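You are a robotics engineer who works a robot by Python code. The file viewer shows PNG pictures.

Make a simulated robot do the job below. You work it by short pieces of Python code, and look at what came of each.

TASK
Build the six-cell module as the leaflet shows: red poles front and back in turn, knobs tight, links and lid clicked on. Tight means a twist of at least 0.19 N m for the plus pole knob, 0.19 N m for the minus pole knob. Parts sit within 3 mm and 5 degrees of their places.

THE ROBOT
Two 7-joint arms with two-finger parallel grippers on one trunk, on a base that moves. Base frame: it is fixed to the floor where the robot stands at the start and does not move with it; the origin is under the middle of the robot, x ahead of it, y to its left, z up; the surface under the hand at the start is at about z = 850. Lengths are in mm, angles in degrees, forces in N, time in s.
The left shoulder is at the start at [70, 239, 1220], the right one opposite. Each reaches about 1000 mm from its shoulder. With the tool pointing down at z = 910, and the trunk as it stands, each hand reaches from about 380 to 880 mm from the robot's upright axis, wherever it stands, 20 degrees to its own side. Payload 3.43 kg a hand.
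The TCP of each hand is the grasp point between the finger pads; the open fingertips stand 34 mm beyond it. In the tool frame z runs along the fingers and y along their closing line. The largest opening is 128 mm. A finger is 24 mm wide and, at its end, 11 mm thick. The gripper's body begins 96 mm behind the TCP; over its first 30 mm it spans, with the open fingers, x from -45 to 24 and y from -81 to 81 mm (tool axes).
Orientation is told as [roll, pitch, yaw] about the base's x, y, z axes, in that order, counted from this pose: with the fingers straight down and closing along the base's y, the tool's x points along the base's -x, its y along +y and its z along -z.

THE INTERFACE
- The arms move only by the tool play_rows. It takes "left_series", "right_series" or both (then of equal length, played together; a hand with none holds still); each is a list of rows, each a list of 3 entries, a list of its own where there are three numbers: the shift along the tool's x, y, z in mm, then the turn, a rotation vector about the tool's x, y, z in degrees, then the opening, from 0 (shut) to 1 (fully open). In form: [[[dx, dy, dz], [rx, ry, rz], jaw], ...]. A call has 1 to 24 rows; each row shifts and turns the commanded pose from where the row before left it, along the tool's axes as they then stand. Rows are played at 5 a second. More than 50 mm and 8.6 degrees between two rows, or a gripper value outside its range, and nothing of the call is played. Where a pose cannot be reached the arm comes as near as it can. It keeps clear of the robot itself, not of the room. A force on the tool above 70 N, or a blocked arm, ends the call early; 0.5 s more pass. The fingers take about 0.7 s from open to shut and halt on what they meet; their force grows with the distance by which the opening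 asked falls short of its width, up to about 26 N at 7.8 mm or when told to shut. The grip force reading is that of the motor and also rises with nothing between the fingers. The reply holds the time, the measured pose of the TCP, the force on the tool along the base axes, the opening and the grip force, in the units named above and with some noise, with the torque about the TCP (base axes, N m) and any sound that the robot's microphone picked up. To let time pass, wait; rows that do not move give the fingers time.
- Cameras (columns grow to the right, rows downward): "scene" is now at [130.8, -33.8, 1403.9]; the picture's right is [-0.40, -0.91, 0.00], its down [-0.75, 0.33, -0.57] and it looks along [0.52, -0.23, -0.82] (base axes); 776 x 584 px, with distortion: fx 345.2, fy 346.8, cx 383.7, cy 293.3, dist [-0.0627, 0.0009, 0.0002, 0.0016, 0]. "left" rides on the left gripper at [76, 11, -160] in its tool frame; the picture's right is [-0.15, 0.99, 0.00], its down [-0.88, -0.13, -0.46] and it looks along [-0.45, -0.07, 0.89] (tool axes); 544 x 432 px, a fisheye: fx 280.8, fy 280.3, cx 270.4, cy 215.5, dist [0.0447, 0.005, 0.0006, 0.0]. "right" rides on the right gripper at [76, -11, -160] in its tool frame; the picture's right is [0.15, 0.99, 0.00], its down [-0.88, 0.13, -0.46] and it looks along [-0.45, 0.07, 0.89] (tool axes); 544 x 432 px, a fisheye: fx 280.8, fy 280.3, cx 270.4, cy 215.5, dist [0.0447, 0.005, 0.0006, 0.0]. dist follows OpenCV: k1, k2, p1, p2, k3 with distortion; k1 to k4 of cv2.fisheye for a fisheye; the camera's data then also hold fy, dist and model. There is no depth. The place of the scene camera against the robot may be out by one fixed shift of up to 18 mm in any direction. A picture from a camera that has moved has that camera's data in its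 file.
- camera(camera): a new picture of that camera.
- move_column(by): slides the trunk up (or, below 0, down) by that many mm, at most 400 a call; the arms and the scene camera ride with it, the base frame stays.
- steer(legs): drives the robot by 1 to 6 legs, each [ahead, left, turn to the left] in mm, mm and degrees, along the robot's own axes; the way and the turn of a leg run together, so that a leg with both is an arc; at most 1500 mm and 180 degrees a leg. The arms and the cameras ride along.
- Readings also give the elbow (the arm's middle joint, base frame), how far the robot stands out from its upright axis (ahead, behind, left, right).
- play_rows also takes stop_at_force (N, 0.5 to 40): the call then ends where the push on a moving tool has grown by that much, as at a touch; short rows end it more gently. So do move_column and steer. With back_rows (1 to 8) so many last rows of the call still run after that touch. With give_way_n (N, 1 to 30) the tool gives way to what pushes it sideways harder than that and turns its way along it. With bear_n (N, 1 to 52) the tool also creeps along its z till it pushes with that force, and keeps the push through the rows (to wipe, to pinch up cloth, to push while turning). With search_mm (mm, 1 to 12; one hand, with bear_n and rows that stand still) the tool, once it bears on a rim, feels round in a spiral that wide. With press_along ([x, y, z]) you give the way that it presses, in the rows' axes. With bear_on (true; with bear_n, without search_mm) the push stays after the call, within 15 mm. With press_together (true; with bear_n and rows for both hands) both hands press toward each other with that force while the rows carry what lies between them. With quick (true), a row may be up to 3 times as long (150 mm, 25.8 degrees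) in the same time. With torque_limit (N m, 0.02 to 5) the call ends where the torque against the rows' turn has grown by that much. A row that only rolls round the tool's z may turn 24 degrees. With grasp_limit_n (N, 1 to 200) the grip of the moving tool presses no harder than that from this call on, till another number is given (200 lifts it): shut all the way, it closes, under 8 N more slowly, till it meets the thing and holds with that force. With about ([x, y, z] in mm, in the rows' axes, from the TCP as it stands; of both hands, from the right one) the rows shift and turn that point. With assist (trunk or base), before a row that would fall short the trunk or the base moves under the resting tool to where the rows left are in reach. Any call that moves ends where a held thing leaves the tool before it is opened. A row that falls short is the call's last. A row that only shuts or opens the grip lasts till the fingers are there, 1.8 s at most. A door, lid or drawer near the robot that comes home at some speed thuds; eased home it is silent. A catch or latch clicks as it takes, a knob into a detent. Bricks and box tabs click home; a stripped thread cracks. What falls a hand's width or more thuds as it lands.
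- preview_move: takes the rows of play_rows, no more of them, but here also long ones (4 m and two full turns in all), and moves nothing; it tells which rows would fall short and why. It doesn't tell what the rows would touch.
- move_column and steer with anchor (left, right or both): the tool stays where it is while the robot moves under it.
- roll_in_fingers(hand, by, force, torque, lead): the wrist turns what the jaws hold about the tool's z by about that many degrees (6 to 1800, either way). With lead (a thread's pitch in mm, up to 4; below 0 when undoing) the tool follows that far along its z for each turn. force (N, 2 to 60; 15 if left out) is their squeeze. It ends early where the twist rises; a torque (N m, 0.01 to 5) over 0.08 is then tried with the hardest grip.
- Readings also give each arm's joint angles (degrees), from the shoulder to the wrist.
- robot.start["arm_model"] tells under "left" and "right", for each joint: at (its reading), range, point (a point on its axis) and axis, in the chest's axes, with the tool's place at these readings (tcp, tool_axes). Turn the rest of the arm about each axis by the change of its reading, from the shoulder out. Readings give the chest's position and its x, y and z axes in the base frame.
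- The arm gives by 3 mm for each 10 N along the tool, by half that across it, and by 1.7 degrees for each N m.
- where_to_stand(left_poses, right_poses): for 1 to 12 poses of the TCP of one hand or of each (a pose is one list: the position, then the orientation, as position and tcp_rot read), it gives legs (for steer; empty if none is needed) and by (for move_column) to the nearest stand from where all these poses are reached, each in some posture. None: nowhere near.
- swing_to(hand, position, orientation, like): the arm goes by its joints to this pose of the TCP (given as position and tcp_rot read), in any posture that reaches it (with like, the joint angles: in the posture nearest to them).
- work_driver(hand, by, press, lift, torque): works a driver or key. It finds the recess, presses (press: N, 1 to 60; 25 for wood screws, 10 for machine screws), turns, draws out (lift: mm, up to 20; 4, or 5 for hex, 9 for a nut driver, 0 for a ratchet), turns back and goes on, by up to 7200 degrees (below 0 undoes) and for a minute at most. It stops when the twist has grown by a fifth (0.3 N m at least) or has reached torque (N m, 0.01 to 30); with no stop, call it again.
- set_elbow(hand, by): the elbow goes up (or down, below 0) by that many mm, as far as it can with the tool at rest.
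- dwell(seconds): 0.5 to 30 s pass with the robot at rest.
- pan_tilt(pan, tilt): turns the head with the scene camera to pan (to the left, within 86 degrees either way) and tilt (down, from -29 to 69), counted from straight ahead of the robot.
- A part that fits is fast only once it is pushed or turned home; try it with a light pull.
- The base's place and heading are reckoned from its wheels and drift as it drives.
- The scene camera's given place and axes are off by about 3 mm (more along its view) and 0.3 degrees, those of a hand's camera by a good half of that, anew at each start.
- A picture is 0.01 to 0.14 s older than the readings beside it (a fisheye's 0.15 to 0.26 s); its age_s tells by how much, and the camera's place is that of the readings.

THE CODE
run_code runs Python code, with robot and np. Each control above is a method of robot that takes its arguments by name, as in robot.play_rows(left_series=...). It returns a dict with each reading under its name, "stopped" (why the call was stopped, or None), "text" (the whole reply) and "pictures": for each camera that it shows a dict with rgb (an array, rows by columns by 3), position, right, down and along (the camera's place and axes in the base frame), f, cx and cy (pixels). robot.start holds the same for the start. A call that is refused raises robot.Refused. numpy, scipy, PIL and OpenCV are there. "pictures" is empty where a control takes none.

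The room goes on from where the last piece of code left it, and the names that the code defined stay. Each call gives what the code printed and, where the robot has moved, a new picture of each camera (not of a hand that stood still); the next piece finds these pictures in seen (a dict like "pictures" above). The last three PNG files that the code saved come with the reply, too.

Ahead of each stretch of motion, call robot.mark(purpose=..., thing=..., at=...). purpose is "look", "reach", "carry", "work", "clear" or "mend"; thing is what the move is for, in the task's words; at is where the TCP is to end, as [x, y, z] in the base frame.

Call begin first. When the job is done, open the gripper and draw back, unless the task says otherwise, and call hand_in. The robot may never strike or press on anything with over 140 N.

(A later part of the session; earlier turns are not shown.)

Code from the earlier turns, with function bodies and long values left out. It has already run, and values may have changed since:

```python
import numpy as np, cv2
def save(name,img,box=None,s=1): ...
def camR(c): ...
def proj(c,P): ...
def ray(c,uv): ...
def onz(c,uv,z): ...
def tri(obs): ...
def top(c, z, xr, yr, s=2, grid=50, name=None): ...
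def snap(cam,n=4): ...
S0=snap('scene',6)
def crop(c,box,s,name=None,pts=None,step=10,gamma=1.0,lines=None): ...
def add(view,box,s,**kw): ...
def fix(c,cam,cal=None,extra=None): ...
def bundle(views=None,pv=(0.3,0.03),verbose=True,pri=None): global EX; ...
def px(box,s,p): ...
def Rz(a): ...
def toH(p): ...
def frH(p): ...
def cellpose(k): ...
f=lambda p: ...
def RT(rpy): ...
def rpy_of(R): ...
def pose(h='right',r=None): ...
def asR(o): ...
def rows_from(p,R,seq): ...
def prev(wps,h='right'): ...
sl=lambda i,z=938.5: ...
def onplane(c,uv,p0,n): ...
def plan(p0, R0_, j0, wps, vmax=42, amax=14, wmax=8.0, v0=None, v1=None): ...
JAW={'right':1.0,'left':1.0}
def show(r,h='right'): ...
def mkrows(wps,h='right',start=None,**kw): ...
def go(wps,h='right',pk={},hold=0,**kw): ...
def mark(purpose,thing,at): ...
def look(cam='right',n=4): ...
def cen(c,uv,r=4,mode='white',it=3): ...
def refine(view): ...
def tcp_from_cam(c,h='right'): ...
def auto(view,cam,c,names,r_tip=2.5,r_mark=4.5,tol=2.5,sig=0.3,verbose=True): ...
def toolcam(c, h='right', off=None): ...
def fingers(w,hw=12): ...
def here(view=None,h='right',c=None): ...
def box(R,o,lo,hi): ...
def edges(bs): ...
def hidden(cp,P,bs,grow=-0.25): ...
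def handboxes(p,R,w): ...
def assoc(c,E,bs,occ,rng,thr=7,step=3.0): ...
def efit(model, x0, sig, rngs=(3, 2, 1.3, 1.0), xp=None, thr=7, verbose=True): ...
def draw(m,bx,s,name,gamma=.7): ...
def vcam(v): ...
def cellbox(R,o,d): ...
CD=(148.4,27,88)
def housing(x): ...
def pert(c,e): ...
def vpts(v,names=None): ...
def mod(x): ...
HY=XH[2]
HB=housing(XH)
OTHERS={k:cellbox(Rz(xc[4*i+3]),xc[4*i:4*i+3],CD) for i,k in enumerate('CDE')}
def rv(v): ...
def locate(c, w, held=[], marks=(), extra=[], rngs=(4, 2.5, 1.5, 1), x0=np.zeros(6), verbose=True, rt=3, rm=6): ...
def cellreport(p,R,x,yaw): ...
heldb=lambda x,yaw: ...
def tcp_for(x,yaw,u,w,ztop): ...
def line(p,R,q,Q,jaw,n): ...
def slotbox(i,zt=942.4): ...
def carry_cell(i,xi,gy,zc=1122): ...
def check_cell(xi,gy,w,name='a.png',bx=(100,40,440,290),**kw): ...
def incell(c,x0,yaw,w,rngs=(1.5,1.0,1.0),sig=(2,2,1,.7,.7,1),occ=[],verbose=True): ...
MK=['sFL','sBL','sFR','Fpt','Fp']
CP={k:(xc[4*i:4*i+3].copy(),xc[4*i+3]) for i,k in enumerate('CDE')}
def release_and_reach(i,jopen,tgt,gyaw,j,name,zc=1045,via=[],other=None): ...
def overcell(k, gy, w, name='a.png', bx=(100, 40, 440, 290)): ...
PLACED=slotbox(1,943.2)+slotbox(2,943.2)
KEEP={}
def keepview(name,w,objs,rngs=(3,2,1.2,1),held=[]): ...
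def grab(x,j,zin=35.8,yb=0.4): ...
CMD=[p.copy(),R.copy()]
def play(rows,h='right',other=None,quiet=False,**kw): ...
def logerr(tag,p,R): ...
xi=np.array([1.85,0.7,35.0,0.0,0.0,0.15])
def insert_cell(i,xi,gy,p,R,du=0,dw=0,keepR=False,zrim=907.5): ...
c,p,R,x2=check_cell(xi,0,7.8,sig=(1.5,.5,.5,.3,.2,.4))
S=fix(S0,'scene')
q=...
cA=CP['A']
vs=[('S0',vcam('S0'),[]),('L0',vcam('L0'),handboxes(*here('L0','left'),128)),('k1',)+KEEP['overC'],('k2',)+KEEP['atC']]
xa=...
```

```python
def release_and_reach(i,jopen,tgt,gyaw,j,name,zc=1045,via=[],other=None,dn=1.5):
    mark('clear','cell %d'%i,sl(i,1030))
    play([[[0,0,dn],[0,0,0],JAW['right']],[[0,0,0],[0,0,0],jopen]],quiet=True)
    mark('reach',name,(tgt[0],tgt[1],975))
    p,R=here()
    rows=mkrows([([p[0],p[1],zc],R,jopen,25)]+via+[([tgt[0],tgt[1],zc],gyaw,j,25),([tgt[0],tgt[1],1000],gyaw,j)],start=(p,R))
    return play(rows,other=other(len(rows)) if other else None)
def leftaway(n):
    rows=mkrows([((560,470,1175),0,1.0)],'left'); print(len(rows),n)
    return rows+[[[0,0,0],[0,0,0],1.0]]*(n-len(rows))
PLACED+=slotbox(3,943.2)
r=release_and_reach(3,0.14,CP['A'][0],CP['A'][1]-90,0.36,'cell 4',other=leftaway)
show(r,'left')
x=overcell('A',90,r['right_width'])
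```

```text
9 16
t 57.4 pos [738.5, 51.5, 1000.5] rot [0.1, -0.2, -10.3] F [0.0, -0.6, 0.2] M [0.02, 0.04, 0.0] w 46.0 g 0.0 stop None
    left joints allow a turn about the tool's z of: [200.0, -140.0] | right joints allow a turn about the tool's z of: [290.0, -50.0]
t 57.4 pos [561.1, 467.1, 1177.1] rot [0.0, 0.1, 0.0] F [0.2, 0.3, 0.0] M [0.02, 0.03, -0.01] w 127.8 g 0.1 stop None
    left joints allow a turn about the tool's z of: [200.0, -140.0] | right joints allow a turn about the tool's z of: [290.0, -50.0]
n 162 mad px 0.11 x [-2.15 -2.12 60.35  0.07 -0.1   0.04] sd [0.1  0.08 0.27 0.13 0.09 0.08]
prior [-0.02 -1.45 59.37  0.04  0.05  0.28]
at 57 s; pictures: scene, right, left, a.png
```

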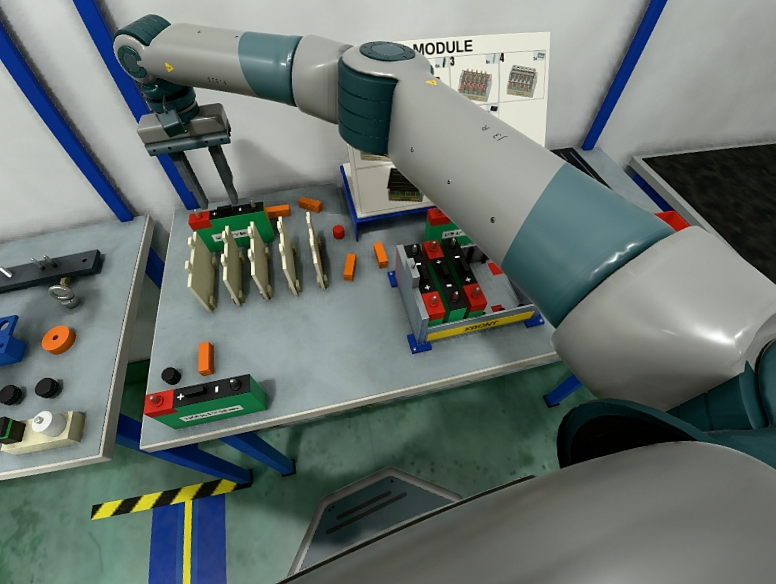

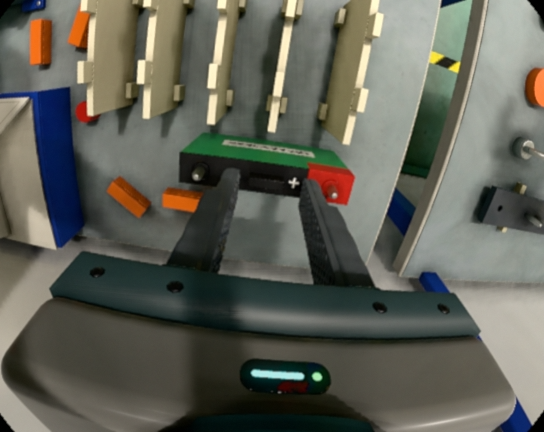

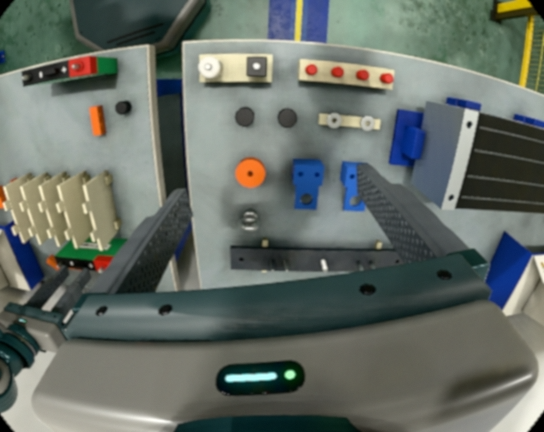

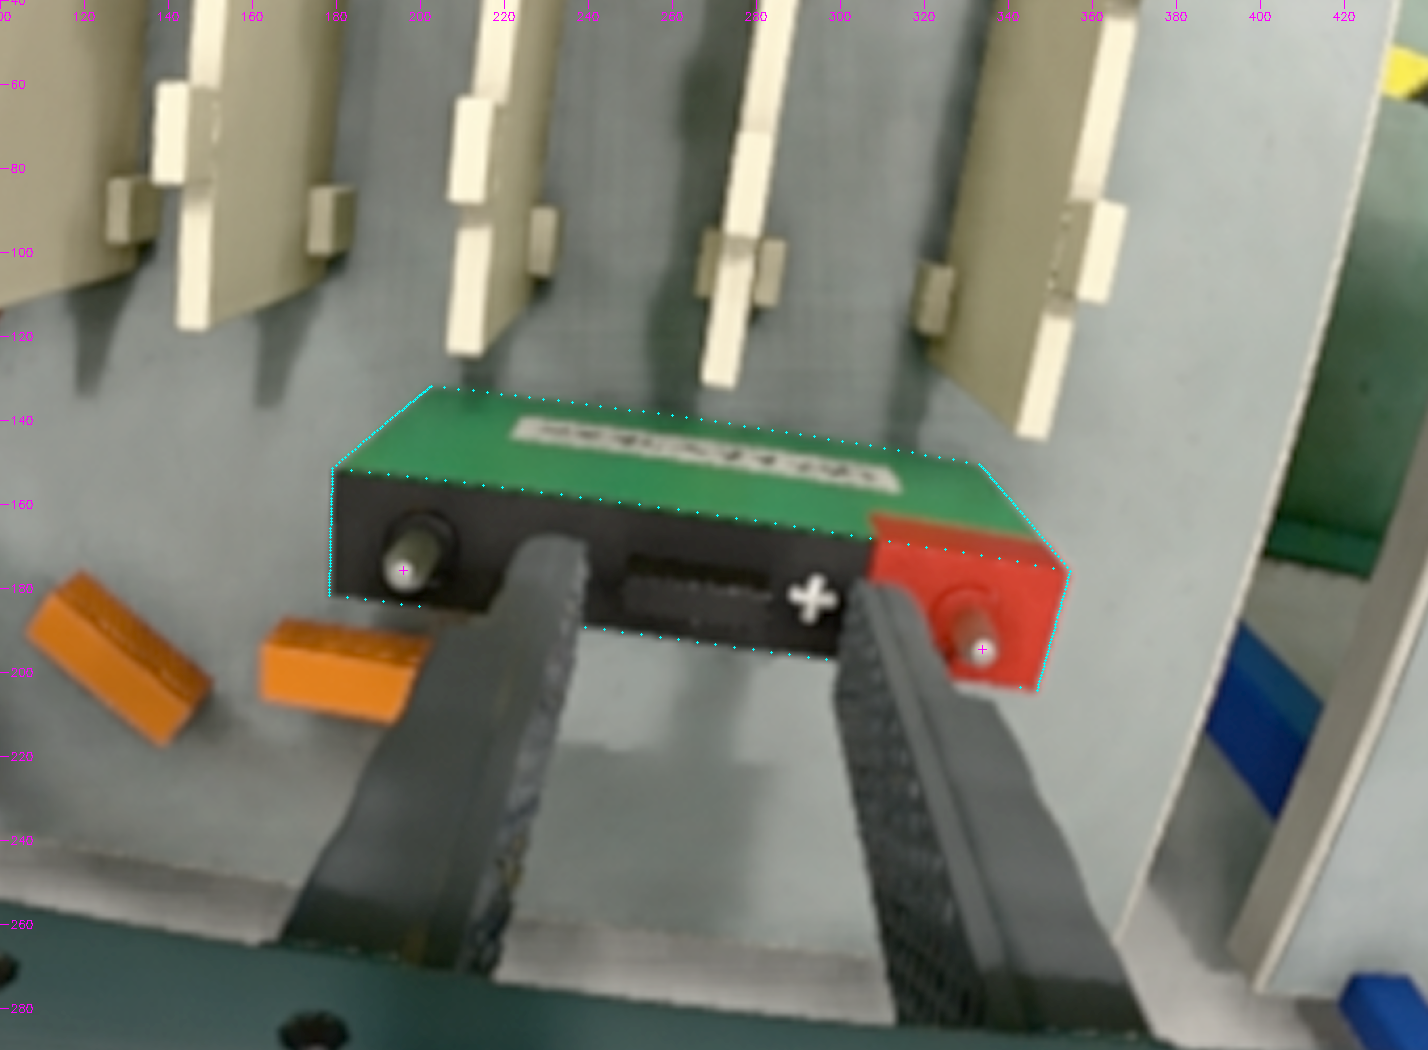

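```python
OTHERS['A']=cellbox(Rz(CP['A'][1]),CP['A'][0],CD)
p,R=keepview('overA',46,OTHERS['A']); logerr('overA',p,R)
xg=x.copy(); xg[0]*=.7; xg[1]=xg[1]*.75; xg[3:]=[0,0,0.2]
r=grab(xg,0.31,zin=36)
c=look(); xi,m=incell(c,[0,0.4,35.8,0,0,0.0],90,r['right_width'],sig=(2,1,1.0,.3,.3,.5)); draw(m,(150,110,400,240),4,'a.png');
p,R=keepview('atA',28,OTHERS['A']); logerr('atA',p,R)
```

```text
n 147 mad px 0.11 x [ 0.87 -1.14 -2.14 -0.06 -0.01 -0.13] sd [0.49 0.36 0.36 0.09 0.1  0.08]
err vs commanded overA [-1.1 -0.  -0.3] [-0.17 -0.31  0.19]
t 59.1 pos [740.2, 49.4, 975.7] rot [0.0, -0.1, -10.3] F [-1.4, -0.9, 0.3] M [-0.02, -0.02, 0.04] w 27.8 g 25.9 stop None
    right joints allow a turn about the tool's z of: [290.0, -50.0]
n 166 mad px 0.13 x [-0.84  0.95 36.49  0.08 -0.27  0.11] sd [0.1  0.12 0.24 0.18 0.1  0.09]
n 166 mad px 0.11 x [ 0.63 -1.46 -0.98 -0.08 -0.04 -0.01] sd [0.46 0.31 0.28 0.08 0.1  0.07]
err vs commanded atA [-1.2 -1.   0.3] [-0.31 -0.26  0.18]
at 59 s; pictures: scene, right, a.png
```

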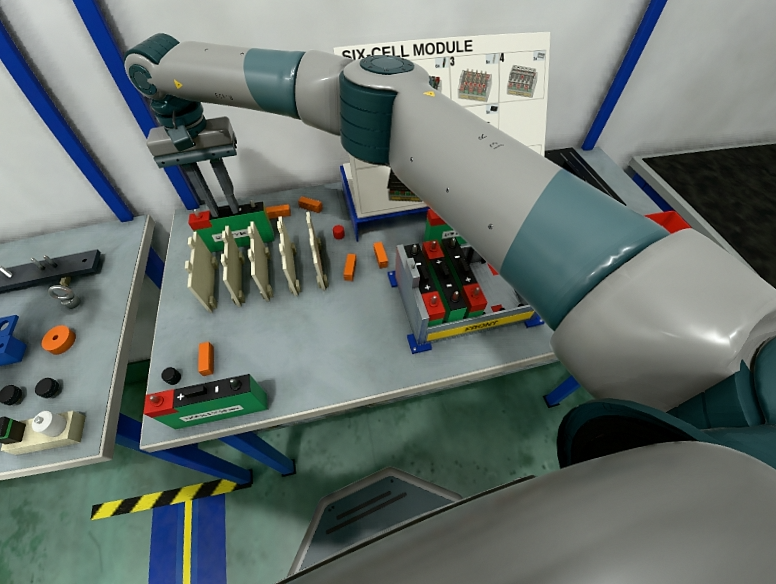

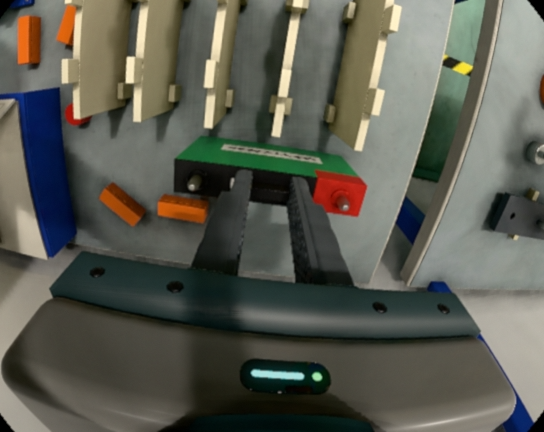

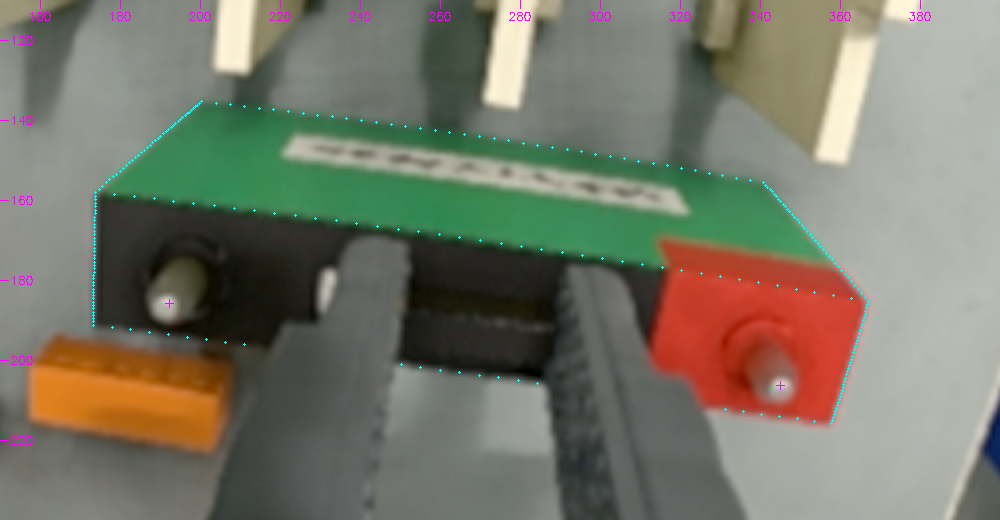

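```python
BIAS=np.array([0.2,-3.4,0.0])
def carry_cell(i,xi,gy,zc=1122,dw=0,zb=913):
    p,R=CMD; q,Q=tcp_for(xi,gy,0,126-36*i+dw,zb+88); q=q-Rz(HY)@BIAS
    mark('carry','cell %d'%i,tcp_for(xi,gy,0,126-36*i,943.2)[0])
    return play(mkrows([([p[0],p[1],zc],R,0,22),([q[0],q[1],zc],Q,0,22),(q,Q,0)],start=(p,R),vmax=38,amax=8,wmax=7.5))
OTHERS.pop('A')
xi=np.array([-0.85,0.6,36.4,0,-0.15,0.1])
r=carry_cell(4,xi,90)
c,p,R,x2=check_cell(xi,90,27.8,sig=(1.5,1,.7,.3,.5,.7)); cellreport(p,R,xi,90); logerr('hover4',p,R)
```

```text
t 65.0 pos [414.9, -338.2, 1039.0] rot [0.2, 0.0, -100.0] F [-0.8, -0.3, -8.6] M [0.02, -0.01, -0.01] w 27.8 g 25.8 stop None
    right joints allow a turn about the tool's z of: [180.0, -160.0]
n 617 mad px 0.24 x [-1.25 -0.31  0.36  0.04  0.12  0.01] sd [0.4  0.32 0.16 0.07 0.07 0.05]
{'Fpt': [0.3, -0.2], 'Fp': [-0.4, -0.6]}
[ 414.6 -339.5 1037.3] [   0.09    0.1  -100.09]
n 114 mad px 0.29 x [-0.96  0.89 35.77 -0.5   0.05  0.26] sd [0.11 0.11 0.24 0.19 0.23 0.11]
top [   0.25  -17.47 1001.54] bottom [  1.15 -17.24 913.55] rpy in housing [ 0.15 -0.58  0.  ]
top [  -0.04  -17.36 1000.91] bottom [  0.09 -17.43 912.91] rpy in housing [-0.05 -0.09  0.16]
err vs commanded hover4 [ 0.1 -2.7 -0.1] [-0.05 -0.09  0.16]
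at 65 s; pictures: scene, right, a.png
```

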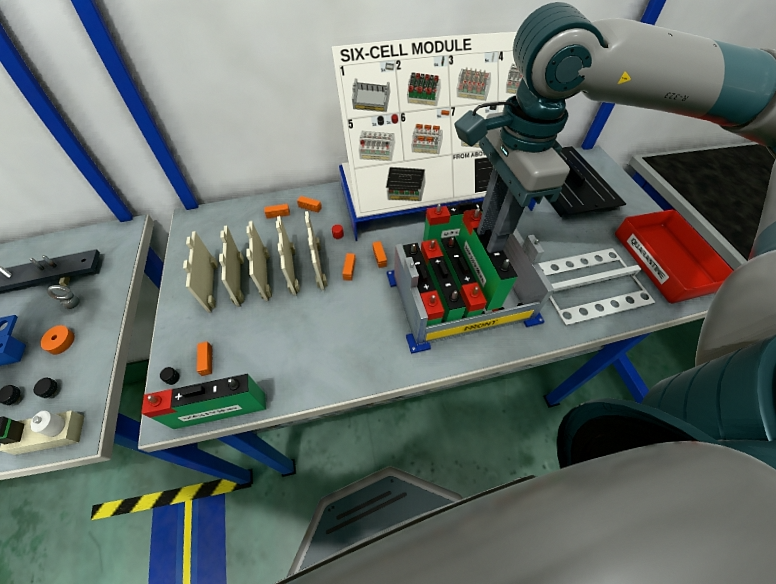

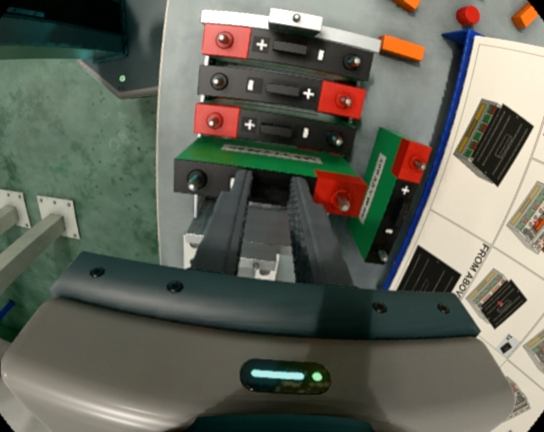

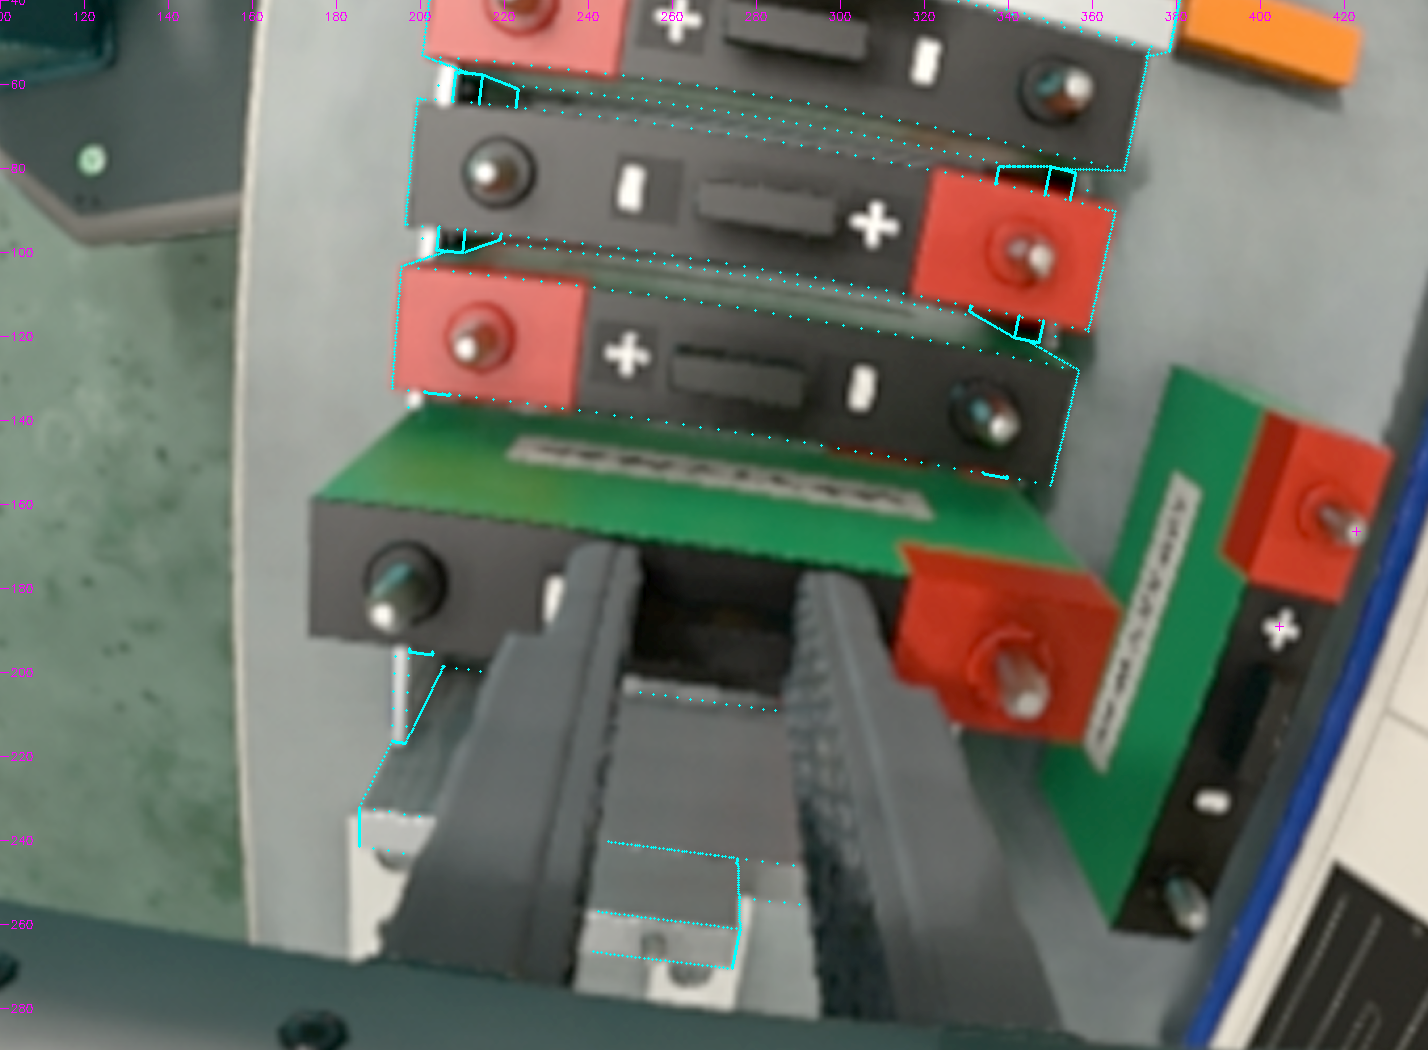

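```python
r=insert_cell(4,xi,90,p,R,du=-0.3,dw=0.1,keepR=True,zrim=908.5)
c,p,R,x2=check_cell(xi,90,27.8,sig=(1.5,1,.7,.3,.5,.7)); cellreport(p,R,xi,90); logerr('in4',p,R)
```

```text
t 68.5 pos [415.0, -338.8, 981.7] rot [0.1, -0.1, -100.1] F [-1.4, -1.7, -6.3] M [-0.04, 0.11, -0.03] w 27.8 g 26.3 stop stopped in row 14 (right hand): the force on the tool changed by as much as was asked; the commanded pose now lies on the row's line, as far along as the tool got
    right joints allow a turn about the tool's z of: [180.0, -150.0] | stopped in row 14 (right hand): the force on the tool changed by as much as was asked; the commanded pose now lies on the row's line, as far along as the tool got
n 730 mad px 0.27 x [-0.86 -0.76  0.5   0.02  0.08 -0.1 ] sd [0.32 0.19 0.11 0.05 0.07 0.05]
{'Fpt': [-0.1, -1.1], 'Fp': [-0.4, -0.9]}
[ 415.4 -339.1  979.1] [   0.13    0.08 -100.24]
n 115 mad px 0.22 x [-1.09  0.81 36.2  -0.1  -0.02  0.05] sd [0.12 0.11 0.25 0.23 0.32 0.13]
top [  0.92 -17.12 942.93] bottom [  1.27 -17.03 854.93] rpy in housing [ 0.06 -0.23  0.06]
top [  0.71 -16.89 942.73] bottom [  0.91 -16.99 854.73] rpy in housing [-0.07 -0.13  0.01]
err vs commanded in4 [ 1.2 -1.7 -0.8] [-0.07 -0.13  0.02]
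at 68 s; pictures: scene, right, a.png
```

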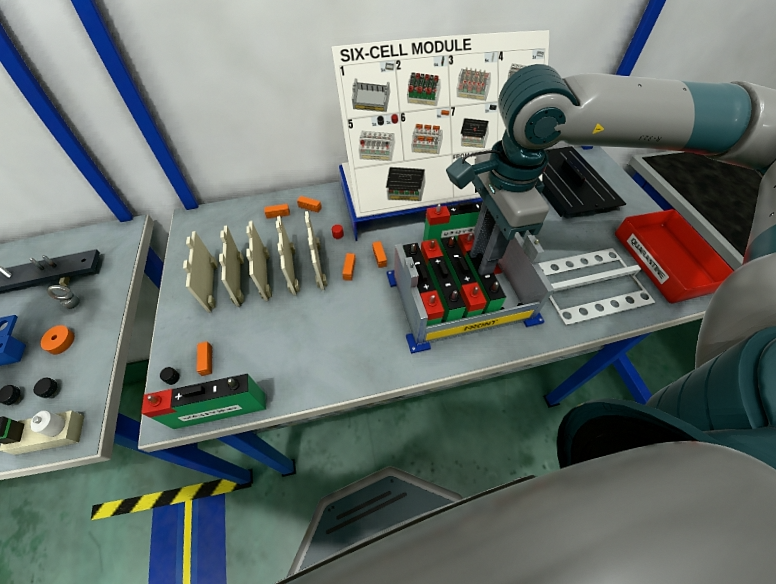

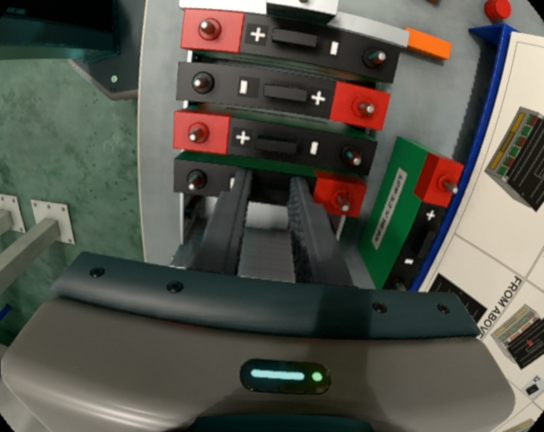

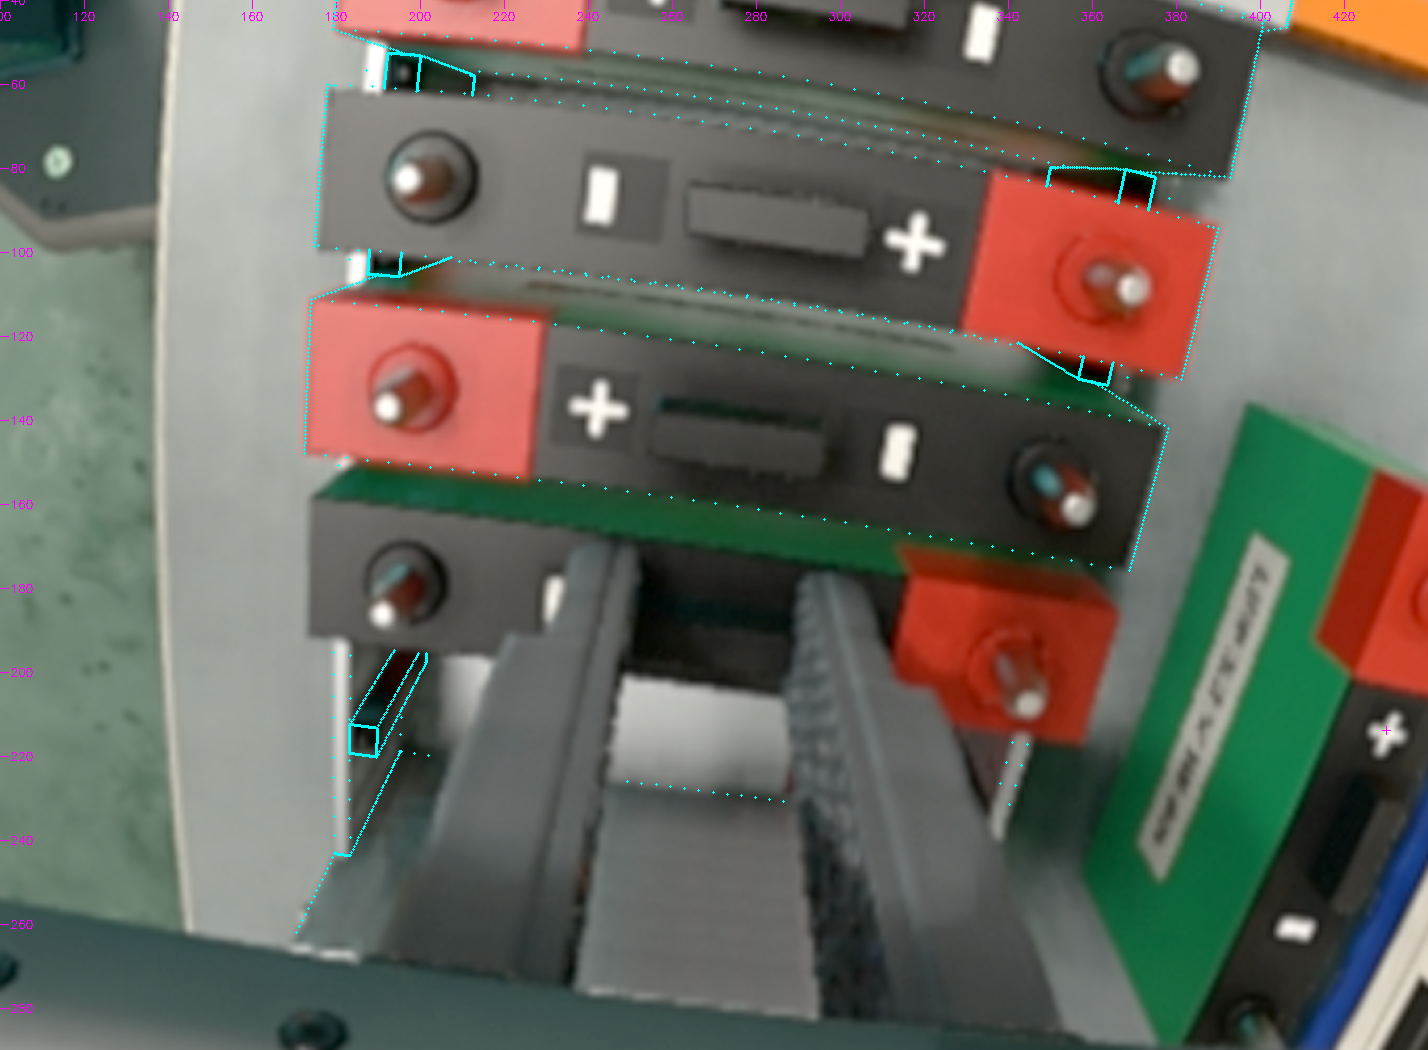

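```python
KEEP['in4']=(fix(c,'right') if False else locate(c,27.8,heldb(xi,90),MK,verbose=False)[2]['c'],handboxes(p,R,27.8)+[(R@a,p+R@b,h) for a,b,h in heldb(xi,90)])
vs=[(vcam('S0'),HB),(vcam('R0'),handboxes(*here('R0'),128)),KEEP['in4']]
xf=efit(lambda x:[dict(c=c_,bs=cellbox(Rz(x[2]),[x[0],x[1],938.7],CD),occ=o_) for c_,o_ in vs],[CP['F'][0][0],CP['F'][0][1]+1,CP['F'][1]],[2,2,1])
CP['F']=(np.array([xf[0],xf[1],938.7]),xf[2]); OTHERS['F']=cellbox(Rz(xf[2]),CP['F'][0],CD)
PLACED+=slotbox(4,943.2)
r=release_and_reach(4,0.31,CP['D'][0],CP['D'][1]-180,0.2,'cell 5',dn=1.0)
x=overcell('D',0,r['right_width'])
p,R=keepview('overD',25,OTHERS['D']); logerr('overD',p,R)
```

```text
n 267 mad px 0.31 x [ 552.02 -392.75   77.22] sd [0.12 0.13 0.16]
t 74.3 pos [384.4, 149.1, 1001.2] rot [0.1, -0.1, -100.3] F [-1.0, -0.4, -0.2] M [0.0, -0.02, -0.01] w 25.2 g 0.0 stop None
    right joints allow a turn about the tool's z of: [140.0, -200.0]
n 105 mad px 0.24 x [-2.61 -0.5  61.42 -0.12 -0.07  0.04] sd [0.12 0.08 0.47 0.14 0.12 0.08]
prior [-0.49 -1.3  61.01 -0.1  -0.04  0.01]
n 93 mad px 0.19 x [-0.53 -1.34 -0.89 -0.06 -0.    0.05] sd [0.45 0.51 0.41 0.11 0.1  0.08]
err vs commanded overD [-1.6 -0.  -2.1] [-0.15 -0.4   0.22]
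at 74 s; pictures: scene, right, a.png
```

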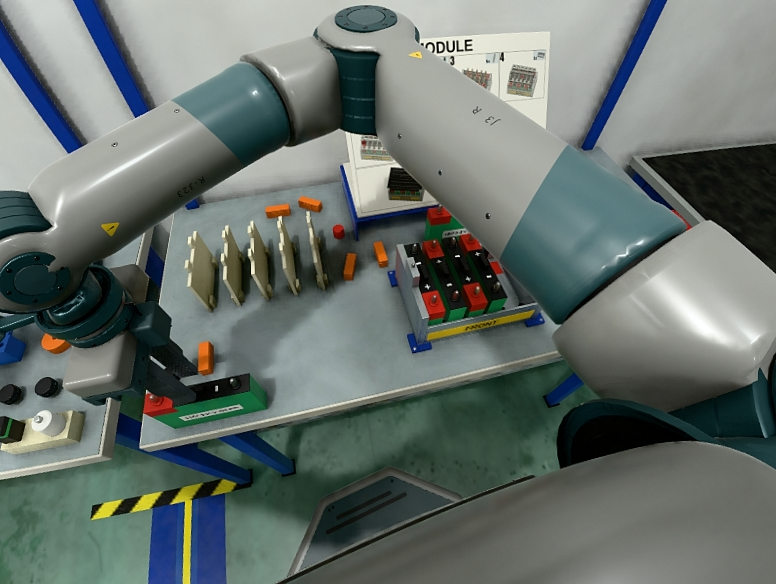

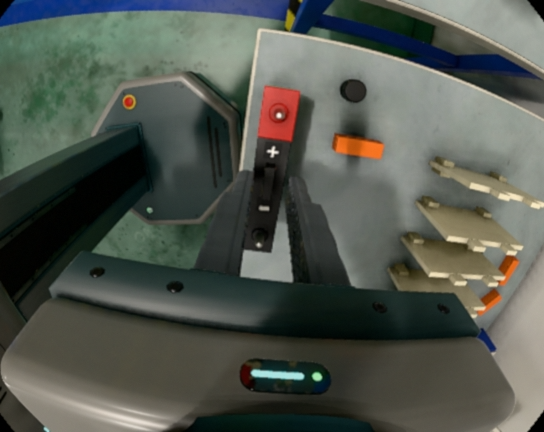

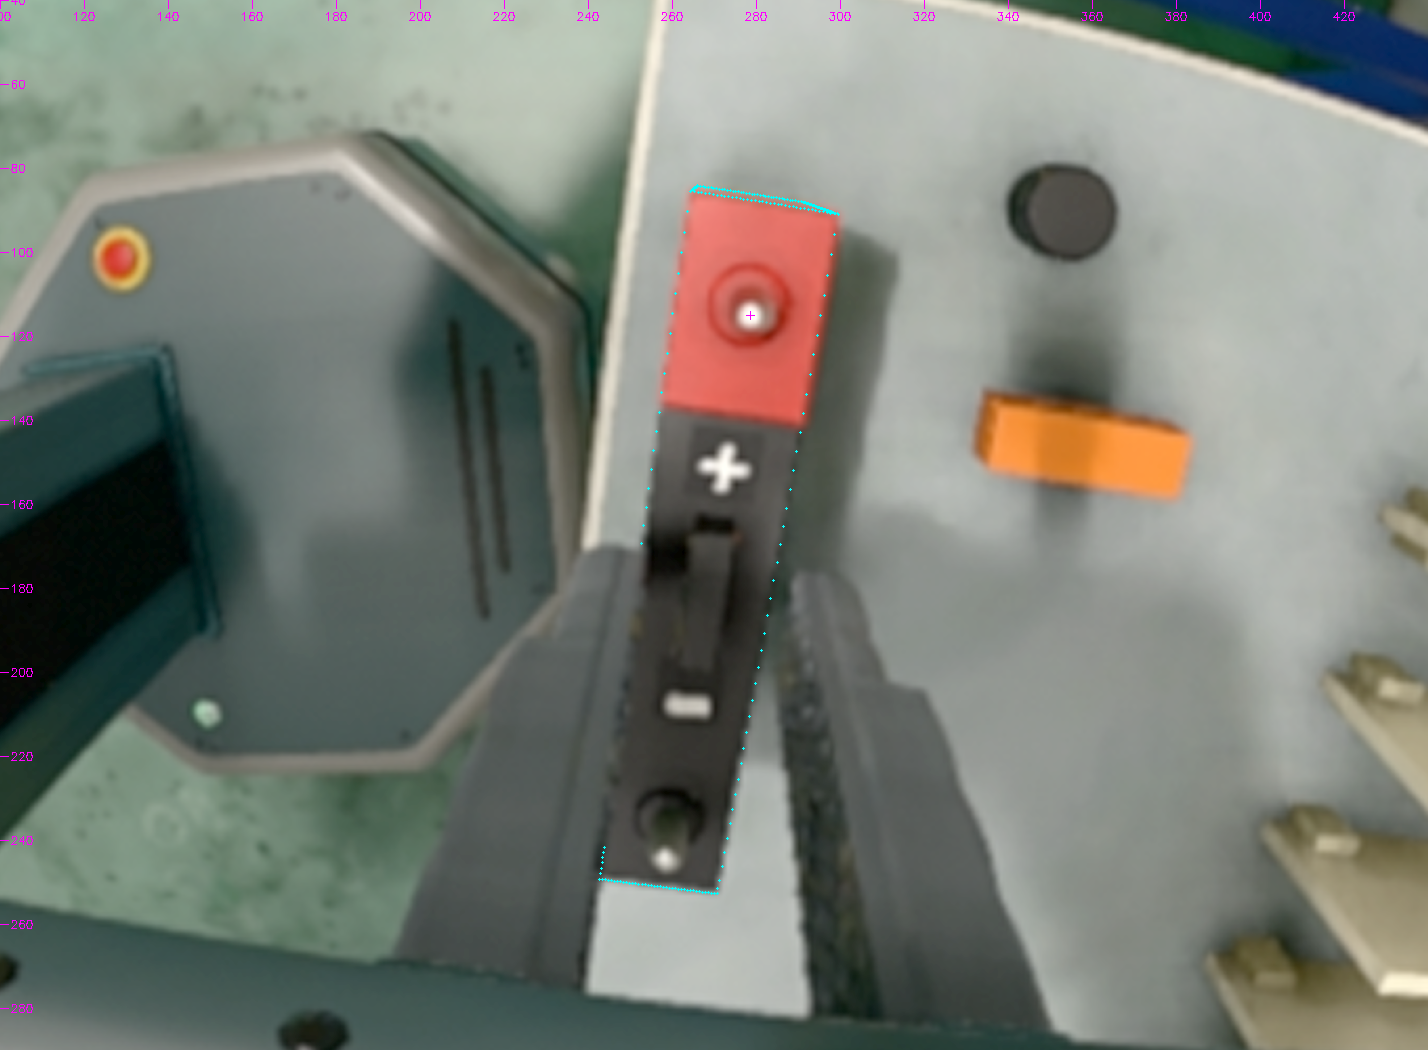

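```python
xg=x.copy(); xg[0]*=.55; xg[3:]=[0,0,0.2]
r=grab(xg,0.14,zin=36.2,yb=0.3)
c=look(); xi,m=incell(c,[0,0.5,35.8,0,0,0.2],0,r['right_width'],sig=(2,1,1.0,.3,.3,.5)); draw(m,(180,70,380,280),3,'a.png');
p,R=keepview('atD',8,OTHERS['D']); logerr('atD',p,R)
```

```text
t 75.8 pos [383.5, 146.8, 974.8] rot [0.0, -0.3, -100.3] F [-1.4, -2.5, 3.7] M [0.02, -0.07, -0.03] w 7.7 g 26.5 stop None
    right joints allow a turn about the tool's z of: [140.0, -200.0]
n 73 mad px 0.2 x [-0.05  0.58 34.17 -0.33 -0.13 -0.16] sd [0.09 0.2  0.7  0.25 0.12 0.22]
n 67 mad px 0.15 x [-0.25 -1.28 -0.01 -0.18  0.   -0.03] sd [0.4  0.5  0.72 0.1  0.11 0.11]
err vs commanded atD [-1.6 -0.9 -4.5] [-0.25 -0.39  0.12]
at 76 s; pictures: scene, right, a.png
```

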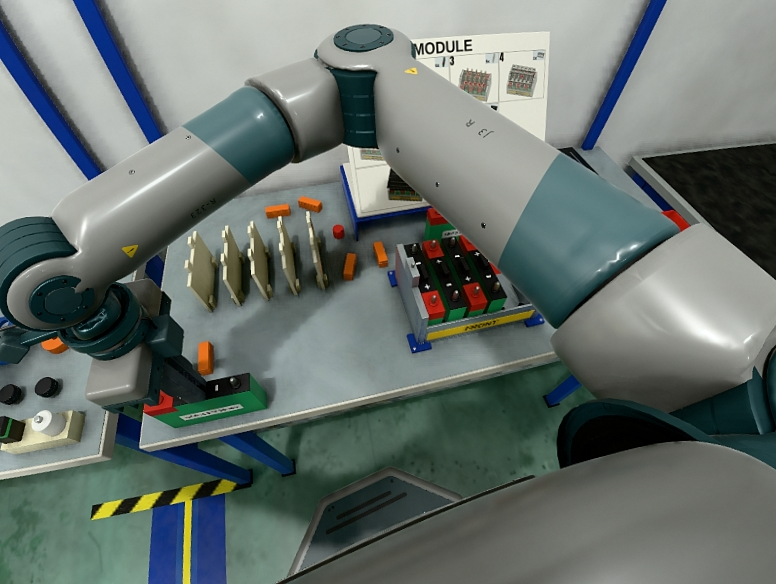

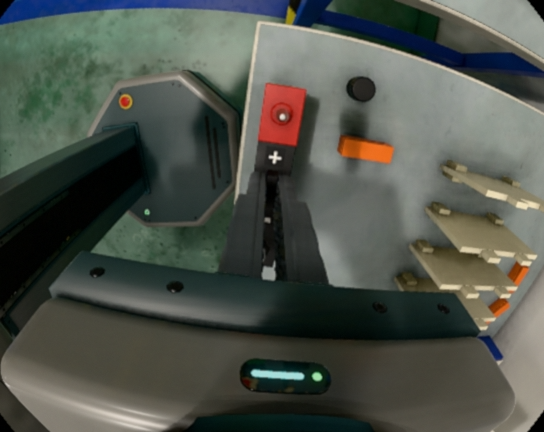

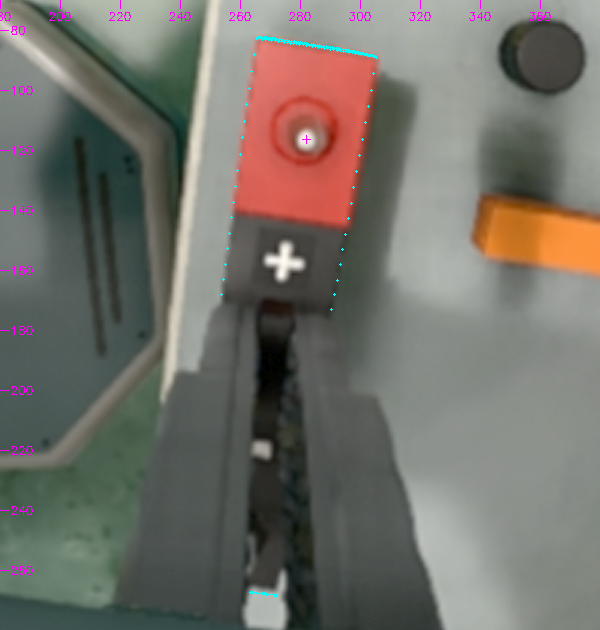

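```python
CMD[0]=np.array([CMD[0][0],CMD[0][1],p[2]+0.5]); OTHERS.pop('D')
xi=np.array([0.0,0.6,34.9,0,-0.05,0.1]); BIAS=np.array([0.3,-3.2,0])
r=carry_cell(5,xi,0)
c,p,R,x2=check_cell(xi,0,7.8,sig=(1.0,.5,.5,.3,.2,.4)); cellreport(p,R,xi,0); logerr('hover5',p,R); print(cen(c,(283,116),3.5))
```

```text
t 81.7 pos [407.8, -376.1, 1040.9] rot [-0.3, -0.2, -10.4] F [-0.1, -0.2, -7.9] M [0.0, 0.0, 0.02] w 7.7 g 25.3 stop None
    right joints allow a turn about the tool's z of: [280.0, -60.0]
n 854 mad px 0.19 x [-0.74 -0.8   0.88 -0.1   0.   -0.08] sd [0.31 0.3  0.16 0.05 0.06 0.04]
{'sFL': [-0.4, -0.5], 'sFR': [-0.2, -0.2]}
[ 408.6 -378.6 1039.2] [ -0.21  -0.08 -10.54]
n 78 mad px 0.23 x [ 0.09  0.69 34.52  0.26 -0.12  0.18] sd [0.08 0.17 0.44 0.24 0.11 0.19]
top [   0.45  -55.62 1004.69] bottom [  0.74 -56.35 916.7 ] rpy in housing [-0.47 -0.19 -0.37]
top [   0.54  -55.72 1004.31] bottom [  0.73 -56.04 916.31] rpy in housing [-0.21 -0.13 -0.29]
err vs commanded hover5 [ 0.8 -4.8  3.3] [-0.21 -0.13 -0.28]
[283.06570527 116.11994713]
at 82 s; pictures: scene, right, a.png
```

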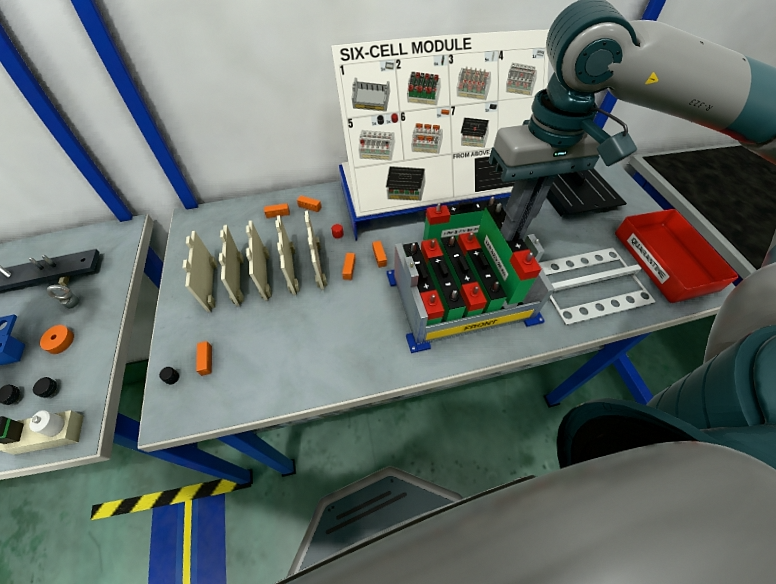

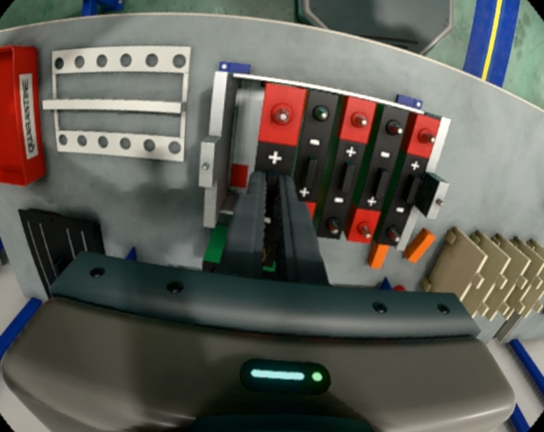

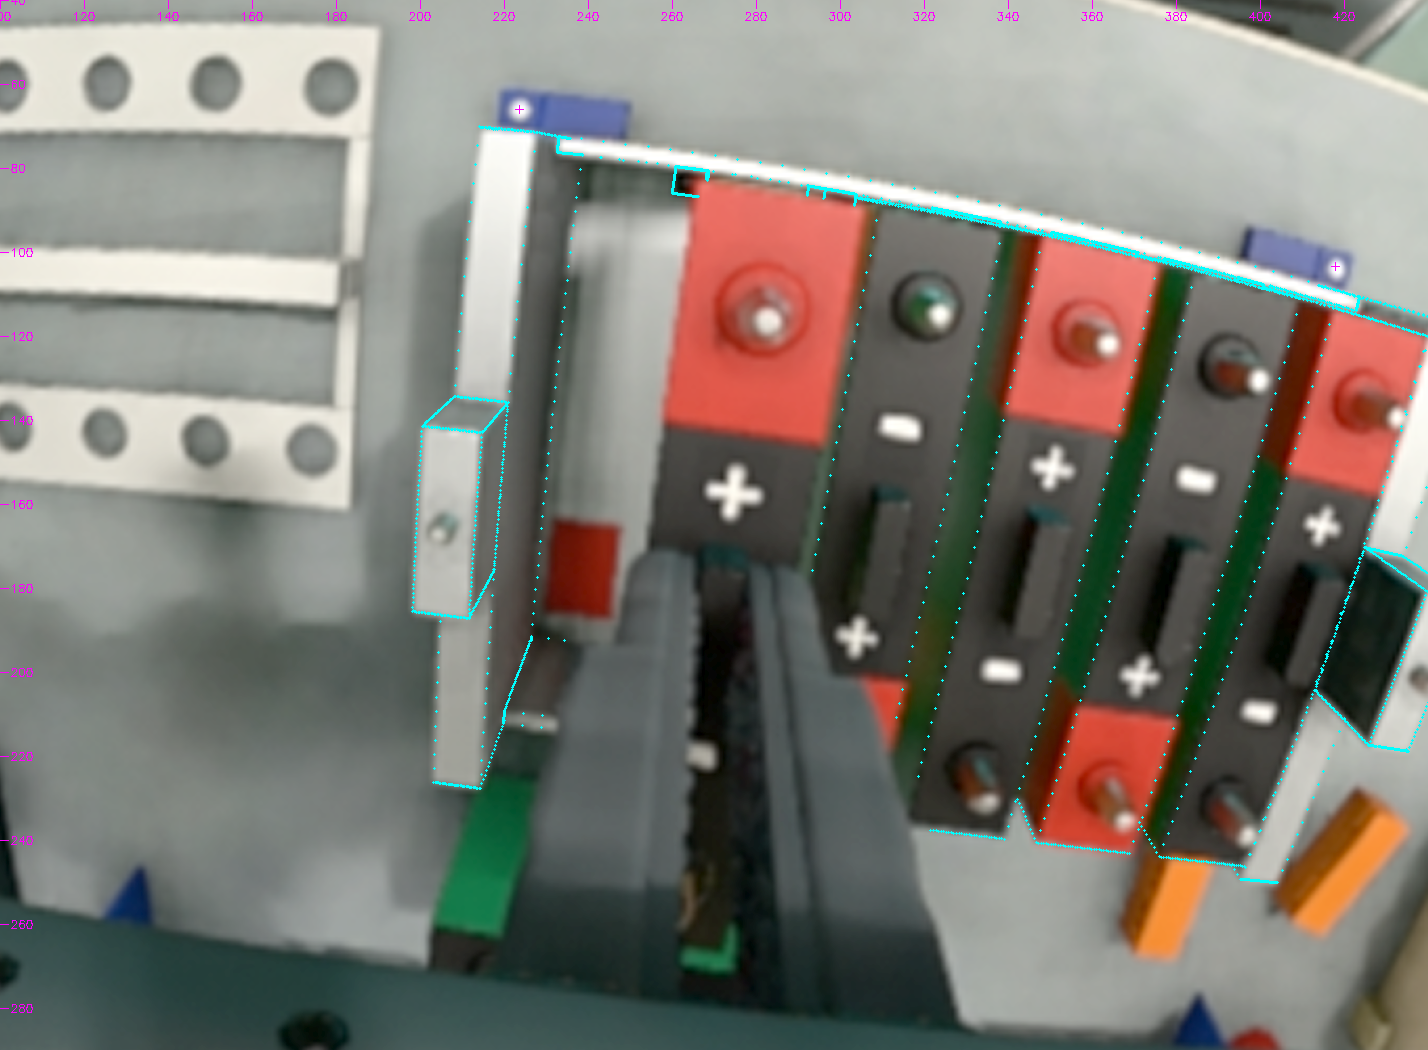

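```python
KEEP['hover5']=(locate(c,7.8,heldb(xi,0),MK,verbose=False)[2]['c'],handboxes(p,R,7.8)+[(R@a,p+R@b,h) for a,b,h in heldb(xi,0)])
xi=np.array([0.05,0.7,34.8,0.0,-0.05,0.1])
q,Q=tcp_for(xi,0,-0.2,-54-0.5,909.5+88)
r=play(rows_from(p,R,line(p,R,q,Q,0,2)))
c,p,R,x2=check_cell(xi,0,7.8,sig=(1.0,.5,.5,.3,.2,.4)); o,Rc=cellreport(p,R,xi,0); logerr('rim5',p,R)
b=toH(o-Rc[:,2]*88)
if abs(b[0])<1.6 and abs(b[1]+54)<1.6:
    r=insert_cell(5,xi,0,p,R,du=0.2*b[0],dw=0.2*(b[1]+54),keepR=True)
    c,p,R,x2=check_cell(xi,0,7.8,sig=(1.0,.5,.5,.3,.2,.4)); o,Rc=cellreport(p,R,xi,0); logerr('in5',p,R)
```

```text
t 82.5 pos [409.1, -374.4, 1033.4] rot [-0.3, -0.2, -9.9] F [0.1, 0.5, -7.3] M [0.02, 0.03, -0.03] w 7.7 g 26.1 stop None
    right joints allow a turn about the tool's z of: [280.0, -60.0]
n 832 mad px 0.19 x [-1.33 -0.04 -0.02 -0.    0.06 -0.08] sd [0.31 0.29 0.15 0.06 0.06 0.03]
{'sFL': [-0.5, -0.4], 'sFR': [-0.2, -0.1]}
[ 408.4 -376.2 1033.6] [ -0.17  -0.04 -10.03]
n 70 mad px 0.31 x [ 0.3   0.73 34.37  0.23  0.35  0.12] sd [0.08 0.18 0.46 0.24 0.11 0.2 ]
top [ -0.42 -53.2  999.25] bottom [ -0.89 -53.82 911.26] rpy in housing [-0.4   0.31  0.2 ]
top [ -0.17 -53.23 998.82] bottom [ -0.03 -53.48 910.82] rpy in housing [-0.17 -0.09  0.22]
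err vs commanded rim5 [ 0.8 -3.4  4.6] [-0.37 -0.22 -0.06]
t 85.9 pos [409.5, -375.8, 980.3] rot [-0.3, -0.2, -9.9] F [0.5, 0.3, -5.8] M [0.01, 0.04, -0.02] w 7.7 g 26.2 stop stopped in row 14 (right hand): the force on the tool changed by as much as was asked; the commanded pose now lies on the row's line, as far along as the tool got
    right joints allow a turn about the tool's z of: [280.0, -60.0] | stopped in row 14 (right hand): the force on the tool changed by as much as was asked; the commanded pose now lies on the row's line, as far along as the tool got
n 1105 mad px 0.21 x [ 0.17 -1.38  0.2   0.    0.07  0.01] sd [0.19 0.18 0.1  0.04 0.04 0.03]
{'sFL': [-0.4, -0.7], 'sFR': [-0.5, -0.1]}
[ 408.4 -376.8  977.9] [ -0.29  -0.13 -10.05]
n 65 mad px 0.3 x [-0.08  0.54 34.93  0.27 -0.22  0.27] sd [0.1  0.16 0.44 0.25 0.18 0.19]
top [  0.14 -54.02 942.98] bottom [  0.67 -54.88 854.99] rpy in housing [-0.56 -0.35  0.04]
top [  0.01 -53.86 943.1 ] bottom [  0.29 -54.3  855.11] rpy in housing [-0.29 -0.18  0.21]
err vs commanded in5 [ 0.9 -3.6 -0.8] [-0.49 -0.3  -0.08]
at 86 s; pictures: scene, right, a.png
```

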